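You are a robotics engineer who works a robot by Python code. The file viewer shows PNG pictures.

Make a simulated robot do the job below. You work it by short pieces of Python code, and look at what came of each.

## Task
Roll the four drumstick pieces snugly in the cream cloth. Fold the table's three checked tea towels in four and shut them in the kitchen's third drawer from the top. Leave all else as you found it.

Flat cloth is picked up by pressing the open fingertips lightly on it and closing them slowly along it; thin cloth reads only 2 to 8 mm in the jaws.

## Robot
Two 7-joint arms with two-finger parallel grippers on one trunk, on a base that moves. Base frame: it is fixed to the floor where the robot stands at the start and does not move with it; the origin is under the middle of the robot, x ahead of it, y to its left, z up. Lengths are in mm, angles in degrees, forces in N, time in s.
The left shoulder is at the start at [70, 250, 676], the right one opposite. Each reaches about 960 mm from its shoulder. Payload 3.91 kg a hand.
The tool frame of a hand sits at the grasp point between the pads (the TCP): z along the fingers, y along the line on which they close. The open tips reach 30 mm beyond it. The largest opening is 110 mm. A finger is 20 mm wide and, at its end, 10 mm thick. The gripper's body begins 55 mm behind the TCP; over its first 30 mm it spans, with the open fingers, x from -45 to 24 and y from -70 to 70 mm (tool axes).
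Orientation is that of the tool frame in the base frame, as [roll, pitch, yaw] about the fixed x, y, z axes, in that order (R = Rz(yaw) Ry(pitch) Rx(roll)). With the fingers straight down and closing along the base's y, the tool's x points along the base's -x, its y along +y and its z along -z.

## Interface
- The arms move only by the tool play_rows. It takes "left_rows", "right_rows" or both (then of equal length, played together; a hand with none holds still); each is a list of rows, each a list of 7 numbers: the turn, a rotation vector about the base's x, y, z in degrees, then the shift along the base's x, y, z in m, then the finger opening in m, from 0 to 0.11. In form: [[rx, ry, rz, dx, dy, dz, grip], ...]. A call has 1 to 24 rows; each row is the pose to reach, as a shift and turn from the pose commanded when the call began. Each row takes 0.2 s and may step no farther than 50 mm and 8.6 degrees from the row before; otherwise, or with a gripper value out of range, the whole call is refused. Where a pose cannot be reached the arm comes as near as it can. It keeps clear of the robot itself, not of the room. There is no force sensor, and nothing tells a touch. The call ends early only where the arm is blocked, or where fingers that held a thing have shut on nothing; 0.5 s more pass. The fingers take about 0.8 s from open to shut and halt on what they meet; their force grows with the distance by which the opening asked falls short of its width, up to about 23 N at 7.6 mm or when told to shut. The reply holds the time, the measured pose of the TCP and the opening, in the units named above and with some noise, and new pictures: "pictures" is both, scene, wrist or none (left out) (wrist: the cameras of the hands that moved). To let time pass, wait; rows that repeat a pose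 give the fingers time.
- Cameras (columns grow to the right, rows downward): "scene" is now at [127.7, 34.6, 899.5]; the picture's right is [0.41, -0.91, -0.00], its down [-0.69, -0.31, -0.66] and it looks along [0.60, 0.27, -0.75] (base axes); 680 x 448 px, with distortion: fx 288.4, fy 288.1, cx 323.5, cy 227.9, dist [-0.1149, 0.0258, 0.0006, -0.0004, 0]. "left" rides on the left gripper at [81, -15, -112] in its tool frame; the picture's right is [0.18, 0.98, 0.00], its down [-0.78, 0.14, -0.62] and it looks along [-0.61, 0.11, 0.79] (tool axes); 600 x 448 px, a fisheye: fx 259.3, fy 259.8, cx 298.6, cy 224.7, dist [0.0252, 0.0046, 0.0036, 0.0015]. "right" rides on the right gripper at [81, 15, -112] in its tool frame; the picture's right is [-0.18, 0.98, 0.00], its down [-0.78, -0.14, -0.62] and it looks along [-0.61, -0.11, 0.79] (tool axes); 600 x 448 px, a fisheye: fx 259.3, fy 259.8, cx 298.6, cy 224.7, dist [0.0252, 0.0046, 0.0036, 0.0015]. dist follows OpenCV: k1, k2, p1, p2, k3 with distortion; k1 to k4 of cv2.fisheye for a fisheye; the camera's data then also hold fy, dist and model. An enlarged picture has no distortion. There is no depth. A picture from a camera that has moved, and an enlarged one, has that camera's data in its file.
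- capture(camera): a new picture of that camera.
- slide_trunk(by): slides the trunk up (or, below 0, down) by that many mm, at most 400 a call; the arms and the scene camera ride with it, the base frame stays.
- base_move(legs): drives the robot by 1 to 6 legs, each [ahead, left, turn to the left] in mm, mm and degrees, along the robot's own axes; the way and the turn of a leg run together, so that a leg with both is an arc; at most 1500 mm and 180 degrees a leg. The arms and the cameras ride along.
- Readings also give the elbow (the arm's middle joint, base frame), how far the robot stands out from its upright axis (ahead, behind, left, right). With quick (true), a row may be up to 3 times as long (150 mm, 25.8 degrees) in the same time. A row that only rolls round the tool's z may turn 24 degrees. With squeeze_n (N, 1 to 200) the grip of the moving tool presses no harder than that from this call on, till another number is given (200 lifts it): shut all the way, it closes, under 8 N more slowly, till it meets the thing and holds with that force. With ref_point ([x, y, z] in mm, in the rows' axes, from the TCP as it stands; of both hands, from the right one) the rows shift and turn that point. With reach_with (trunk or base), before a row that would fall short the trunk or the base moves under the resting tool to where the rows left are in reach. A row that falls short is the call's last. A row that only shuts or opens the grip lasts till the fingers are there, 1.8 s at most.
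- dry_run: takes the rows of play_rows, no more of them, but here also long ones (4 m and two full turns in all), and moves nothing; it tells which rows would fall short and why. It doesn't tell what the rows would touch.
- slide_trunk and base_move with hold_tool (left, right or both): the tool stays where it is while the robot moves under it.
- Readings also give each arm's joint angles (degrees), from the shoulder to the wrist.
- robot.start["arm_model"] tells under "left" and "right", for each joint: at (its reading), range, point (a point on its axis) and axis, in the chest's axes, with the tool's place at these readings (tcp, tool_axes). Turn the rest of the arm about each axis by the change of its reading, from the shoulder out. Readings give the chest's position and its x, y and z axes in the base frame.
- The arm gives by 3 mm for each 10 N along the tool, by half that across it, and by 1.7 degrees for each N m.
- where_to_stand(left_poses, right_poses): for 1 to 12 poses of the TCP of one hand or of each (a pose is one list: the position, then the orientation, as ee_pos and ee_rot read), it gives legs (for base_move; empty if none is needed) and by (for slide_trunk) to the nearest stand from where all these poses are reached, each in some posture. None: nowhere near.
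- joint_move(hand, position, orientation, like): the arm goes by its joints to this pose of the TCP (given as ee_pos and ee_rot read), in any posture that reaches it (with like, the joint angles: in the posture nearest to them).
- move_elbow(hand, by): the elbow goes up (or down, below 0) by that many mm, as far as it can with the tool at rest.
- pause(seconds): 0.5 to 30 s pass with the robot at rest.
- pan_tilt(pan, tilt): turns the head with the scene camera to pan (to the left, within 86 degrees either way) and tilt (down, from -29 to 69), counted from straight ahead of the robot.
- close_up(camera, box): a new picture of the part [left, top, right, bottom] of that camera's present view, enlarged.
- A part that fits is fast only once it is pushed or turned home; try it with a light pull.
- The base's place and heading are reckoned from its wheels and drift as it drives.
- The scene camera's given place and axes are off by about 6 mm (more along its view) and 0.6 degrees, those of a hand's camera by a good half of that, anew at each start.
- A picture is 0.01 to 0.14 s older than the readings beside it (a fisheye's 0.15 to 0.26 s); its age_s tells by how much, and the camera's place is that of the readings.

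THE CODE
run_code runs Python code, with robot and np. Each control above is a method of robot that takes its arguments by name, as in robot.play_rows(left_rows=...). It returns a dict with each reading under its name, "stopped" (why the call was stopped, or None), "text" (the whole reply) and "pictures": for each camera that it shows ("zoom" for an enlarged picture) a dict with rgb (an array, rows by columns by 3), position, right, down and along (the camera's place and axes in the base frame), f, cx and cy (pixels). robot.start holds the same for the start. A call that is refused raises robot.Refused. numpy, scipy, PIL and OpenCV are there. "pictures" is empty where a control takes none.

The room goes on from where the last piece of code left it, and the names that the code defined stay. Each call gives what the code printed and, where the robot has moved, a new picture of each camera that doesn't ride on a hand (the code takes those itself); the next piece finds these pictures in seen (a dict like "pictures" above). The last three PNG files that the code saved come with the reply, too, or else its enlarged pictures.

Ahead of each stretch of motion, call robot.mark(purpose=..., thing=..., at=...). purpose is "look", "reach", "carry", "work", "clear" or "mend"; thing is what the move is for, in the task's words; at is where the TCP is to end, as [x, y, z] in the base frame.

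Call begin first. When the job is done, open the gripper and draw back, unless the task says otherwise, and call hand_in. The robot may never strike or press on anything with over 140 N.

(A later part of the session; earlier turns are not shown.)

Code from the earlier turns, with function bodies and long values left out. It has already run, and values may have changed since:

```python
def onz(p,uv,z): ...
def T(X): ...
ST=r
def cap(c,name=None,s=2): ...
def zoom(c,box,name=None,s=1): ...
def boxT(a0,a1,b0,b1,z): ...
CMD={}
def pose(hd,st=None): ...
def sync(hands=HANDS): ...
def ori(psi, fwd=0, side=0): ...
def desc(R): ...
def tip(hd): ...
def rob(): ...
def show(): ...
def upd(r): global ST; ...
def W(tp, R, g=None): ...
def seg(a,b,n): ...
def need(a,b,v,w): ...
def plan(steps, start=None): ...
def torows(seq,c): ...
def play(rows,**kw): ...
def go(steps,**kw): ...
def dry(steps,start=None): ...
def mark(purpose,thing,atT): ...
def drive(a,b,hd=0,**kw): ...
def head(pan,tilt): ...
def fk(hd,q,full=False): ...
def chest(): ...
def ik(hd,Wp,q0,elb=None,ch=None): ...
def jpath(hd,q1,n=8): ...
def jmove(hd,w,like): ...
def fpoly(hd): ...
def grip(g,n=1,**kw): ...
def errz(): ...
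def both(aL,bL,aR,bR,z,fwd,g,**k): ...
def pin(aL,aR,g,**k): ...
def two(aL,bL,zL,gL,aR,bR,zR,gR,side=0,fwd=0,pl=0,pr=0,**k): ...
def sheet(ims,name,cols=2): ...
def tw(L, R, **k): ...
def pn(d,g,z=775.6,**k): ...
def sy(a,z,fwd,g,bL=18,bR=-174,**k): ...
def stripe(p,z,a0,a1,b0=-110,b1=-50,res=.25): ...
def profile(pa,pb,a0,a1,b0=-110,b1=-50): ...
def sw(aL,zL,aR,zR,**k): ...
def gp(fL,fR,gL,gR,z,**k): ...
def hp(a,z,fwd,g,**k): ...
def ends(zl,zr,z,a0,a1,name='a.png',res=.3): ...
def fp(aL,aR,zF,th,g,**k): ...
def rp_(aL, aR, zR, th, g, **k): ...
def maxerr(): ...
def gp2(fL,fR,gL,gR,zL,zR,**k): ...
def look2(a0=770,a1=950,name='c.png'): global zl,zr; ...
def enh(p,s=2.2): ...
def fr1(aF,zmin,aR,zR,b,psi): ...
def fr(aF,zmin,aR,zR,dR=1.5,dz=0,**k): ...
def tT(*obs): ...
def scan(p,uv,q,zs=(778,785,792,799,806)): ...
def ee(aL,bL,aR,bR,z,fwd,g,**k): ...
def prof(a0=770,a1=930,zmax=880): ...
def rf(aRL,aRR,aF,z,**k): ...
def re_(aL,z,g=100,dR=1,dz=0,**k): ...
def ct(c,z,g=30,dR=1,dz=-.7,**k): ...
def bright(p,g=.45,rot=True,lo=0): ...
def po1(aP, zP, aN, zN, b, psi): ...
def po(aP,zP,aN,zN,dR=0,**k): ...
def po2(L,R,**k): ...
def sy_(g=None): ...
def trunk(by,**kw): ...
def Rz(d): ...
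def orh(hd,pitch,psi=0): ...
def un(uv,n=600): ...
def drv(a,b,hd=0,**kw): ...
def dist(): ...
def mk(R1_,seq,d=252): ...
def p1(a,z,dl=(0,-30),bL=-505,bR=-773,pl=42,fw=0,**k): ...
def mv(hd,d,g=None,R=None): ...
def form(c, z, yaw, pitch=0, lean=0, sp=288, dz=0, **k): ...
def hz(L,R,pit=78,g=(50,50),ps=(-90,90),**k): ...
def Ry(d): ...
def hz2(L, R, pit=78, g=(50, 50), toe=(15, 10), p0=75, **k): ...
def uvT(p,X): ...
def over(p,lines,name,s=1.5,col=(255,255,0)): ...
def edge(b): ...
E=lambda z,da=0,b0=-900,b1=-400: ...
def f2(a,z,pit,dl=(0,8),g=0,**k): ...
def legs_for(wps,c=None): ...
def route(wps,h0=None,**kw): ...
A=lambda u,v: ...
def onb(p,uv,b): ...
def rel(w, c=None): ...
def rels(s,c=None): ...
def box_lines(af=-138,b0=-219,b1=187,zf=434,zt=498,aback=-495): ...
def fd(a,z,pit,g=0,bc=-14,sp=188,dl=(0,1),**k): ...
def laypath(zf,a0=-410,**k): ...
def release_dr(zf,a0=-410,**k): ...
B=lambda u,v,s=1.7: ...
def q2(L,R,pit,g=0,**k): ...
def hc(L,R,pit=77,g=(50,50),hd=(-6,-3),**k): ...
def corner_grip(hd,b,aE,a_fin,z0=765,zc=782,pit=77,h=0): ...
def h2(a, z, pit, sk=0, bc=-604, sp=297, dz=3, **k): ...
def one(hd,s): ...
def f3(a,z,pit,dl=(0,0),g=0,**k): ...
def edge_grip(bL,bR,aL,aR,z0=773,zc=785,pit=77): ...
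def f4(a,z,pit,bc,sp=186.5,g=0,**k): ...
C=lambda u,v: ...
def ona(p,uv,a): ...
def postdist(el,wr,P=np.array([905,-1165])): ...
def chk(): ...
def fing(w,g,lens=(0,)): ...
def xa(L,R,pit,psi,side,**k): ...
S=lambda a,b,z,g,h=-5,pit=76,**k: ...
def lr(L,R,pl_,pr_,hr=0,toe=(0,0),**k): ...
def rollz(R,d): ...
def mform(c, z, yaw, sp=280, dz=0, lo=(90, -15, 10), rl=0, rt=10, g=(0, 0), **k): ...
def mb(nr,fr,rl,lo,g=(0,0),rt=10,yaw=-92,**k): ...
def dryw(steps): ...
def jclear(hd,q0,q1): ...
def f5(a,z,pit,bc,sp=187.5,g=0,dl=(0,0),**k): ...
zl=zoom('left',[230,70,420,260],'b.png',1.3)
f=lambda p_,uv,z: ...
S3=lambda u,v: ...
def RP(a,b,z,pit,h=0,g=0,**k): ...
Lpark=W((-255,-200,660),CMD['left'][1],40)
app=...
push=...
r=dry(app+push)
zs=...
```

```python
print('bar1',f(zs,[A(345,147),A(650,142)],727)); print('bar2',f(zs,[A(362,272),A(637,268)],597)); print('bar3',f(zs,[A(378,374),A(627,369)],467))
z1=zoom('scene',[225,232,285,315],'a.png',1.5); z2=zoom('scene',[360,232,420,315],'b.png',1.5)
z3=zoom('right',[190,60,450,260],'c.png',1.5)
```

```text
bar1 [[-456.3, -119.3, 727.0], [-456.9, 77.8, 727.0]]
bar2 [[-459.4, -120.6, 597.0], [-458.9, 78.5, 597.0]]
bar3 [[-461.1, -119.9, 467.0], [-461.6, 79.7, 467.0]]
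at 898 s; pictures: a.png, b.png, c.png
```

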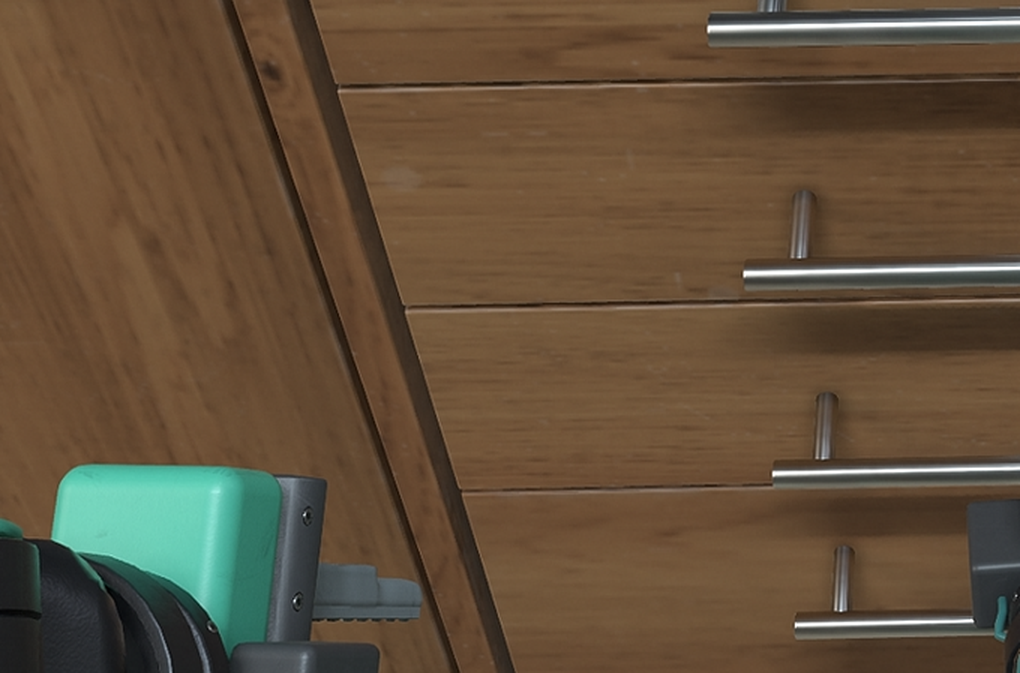

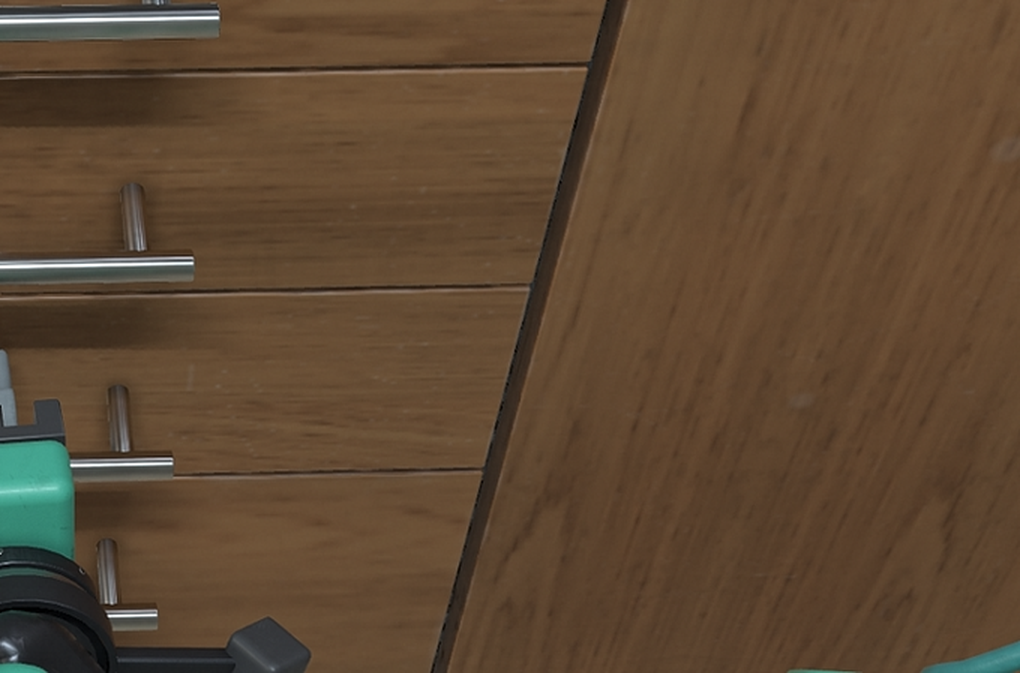

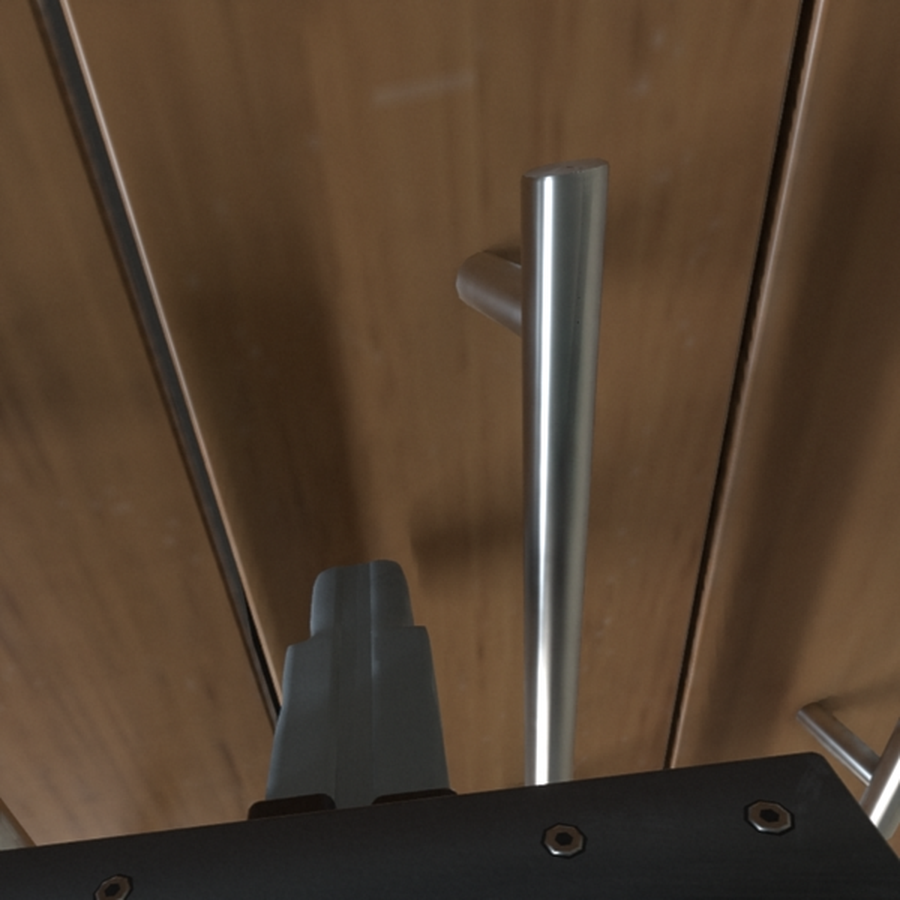

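```python
bk=[RP(-430,5,512,75,3,10,v=28),RP(-340,60,570,58,5,40),RP(-270,140,650,35,6,60)]
bk[-1]['left']=mv('left',(0,0,0),g=60)
r=dry(bk)
if 'every row' in r['text']:
    mark('clear','third drawer',(-253,142,675))
    go(bk); show()
    cap('scene','s.png',1.5)
    zoom('scene',[200,200,440,360],'a.png',1.5)
```

```text
10 rows; every row is in reach
left tip [-254.5 -199.4  660.4] ori [ 87.1  30.7 -11.8] open 60.2 err [0.5 0.5 0.3] q [ 54  60 -85 133  29 -65 -12] elb [ -35. -594.  903.]
right tip [-270.6  140.6  650.6] ori [274.8  35.1   3.7] open 60.0 err [-0.5  0.7  0.5] q [ 62  46 -97 129  22 -77  -4] elb [-96. 517. 894.]
t 901.0 rob [218.7 -13.9 179. ] chest z 1031.1 stopped None
at 901 s; pictures: scene, s.png, a.png
```

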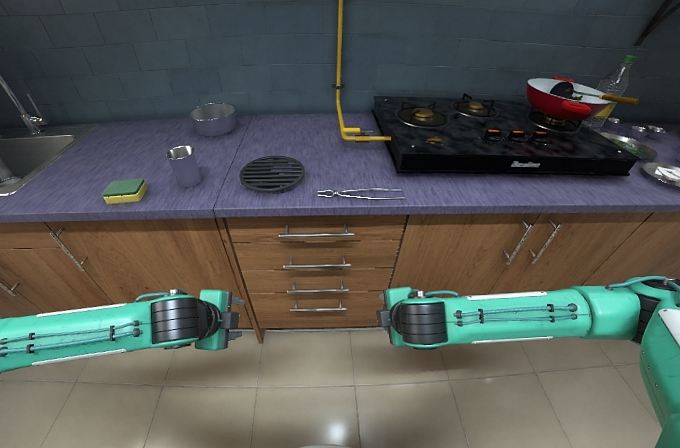

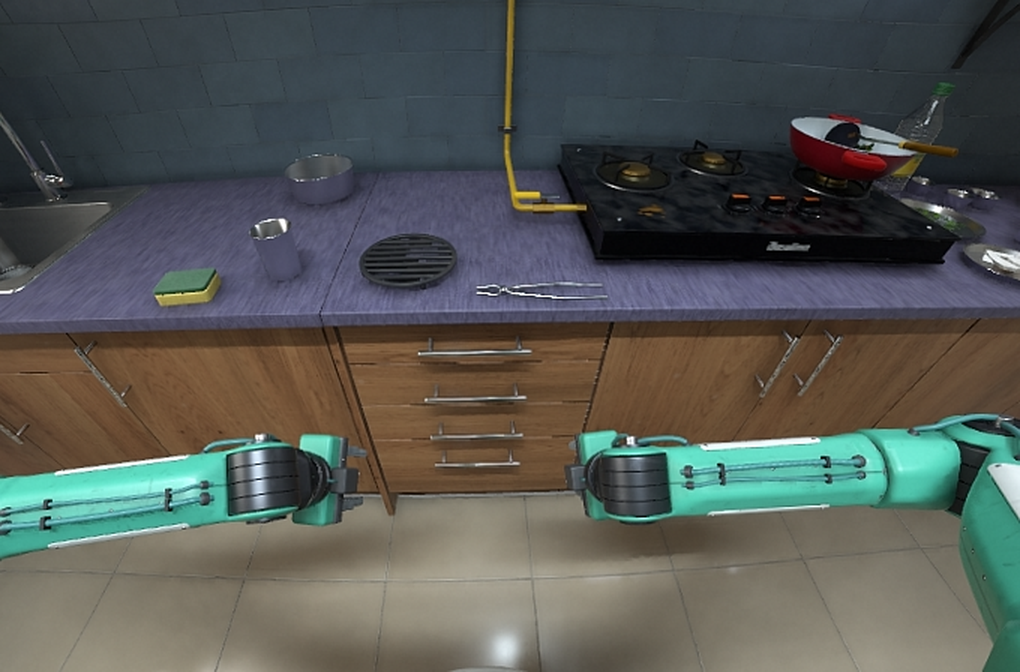

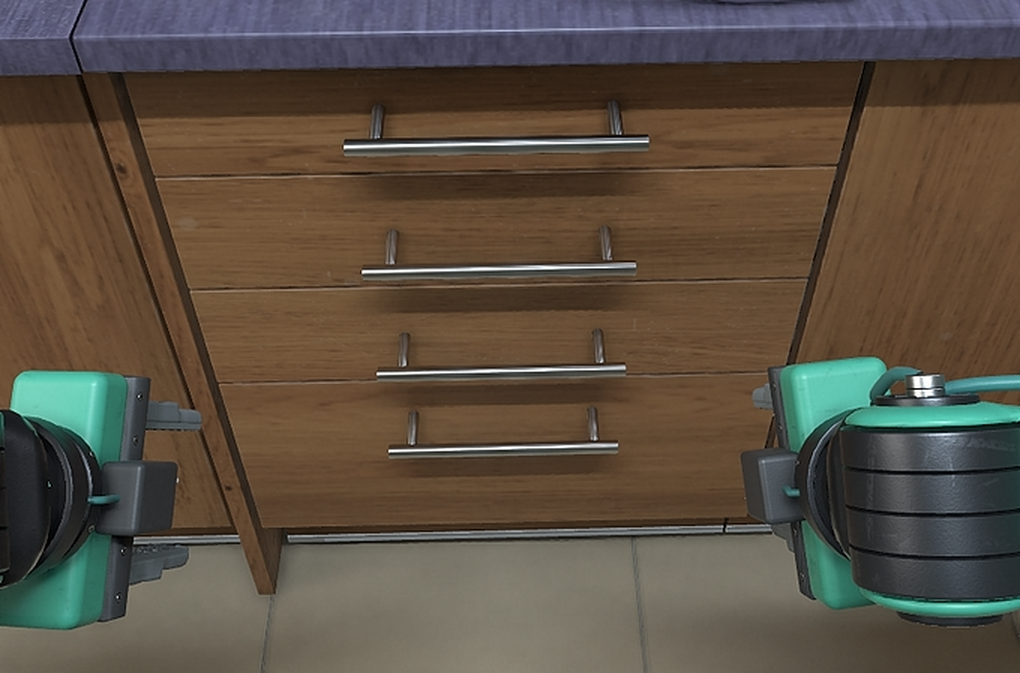

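Request:
hand_in()

```text
Handed in.
```

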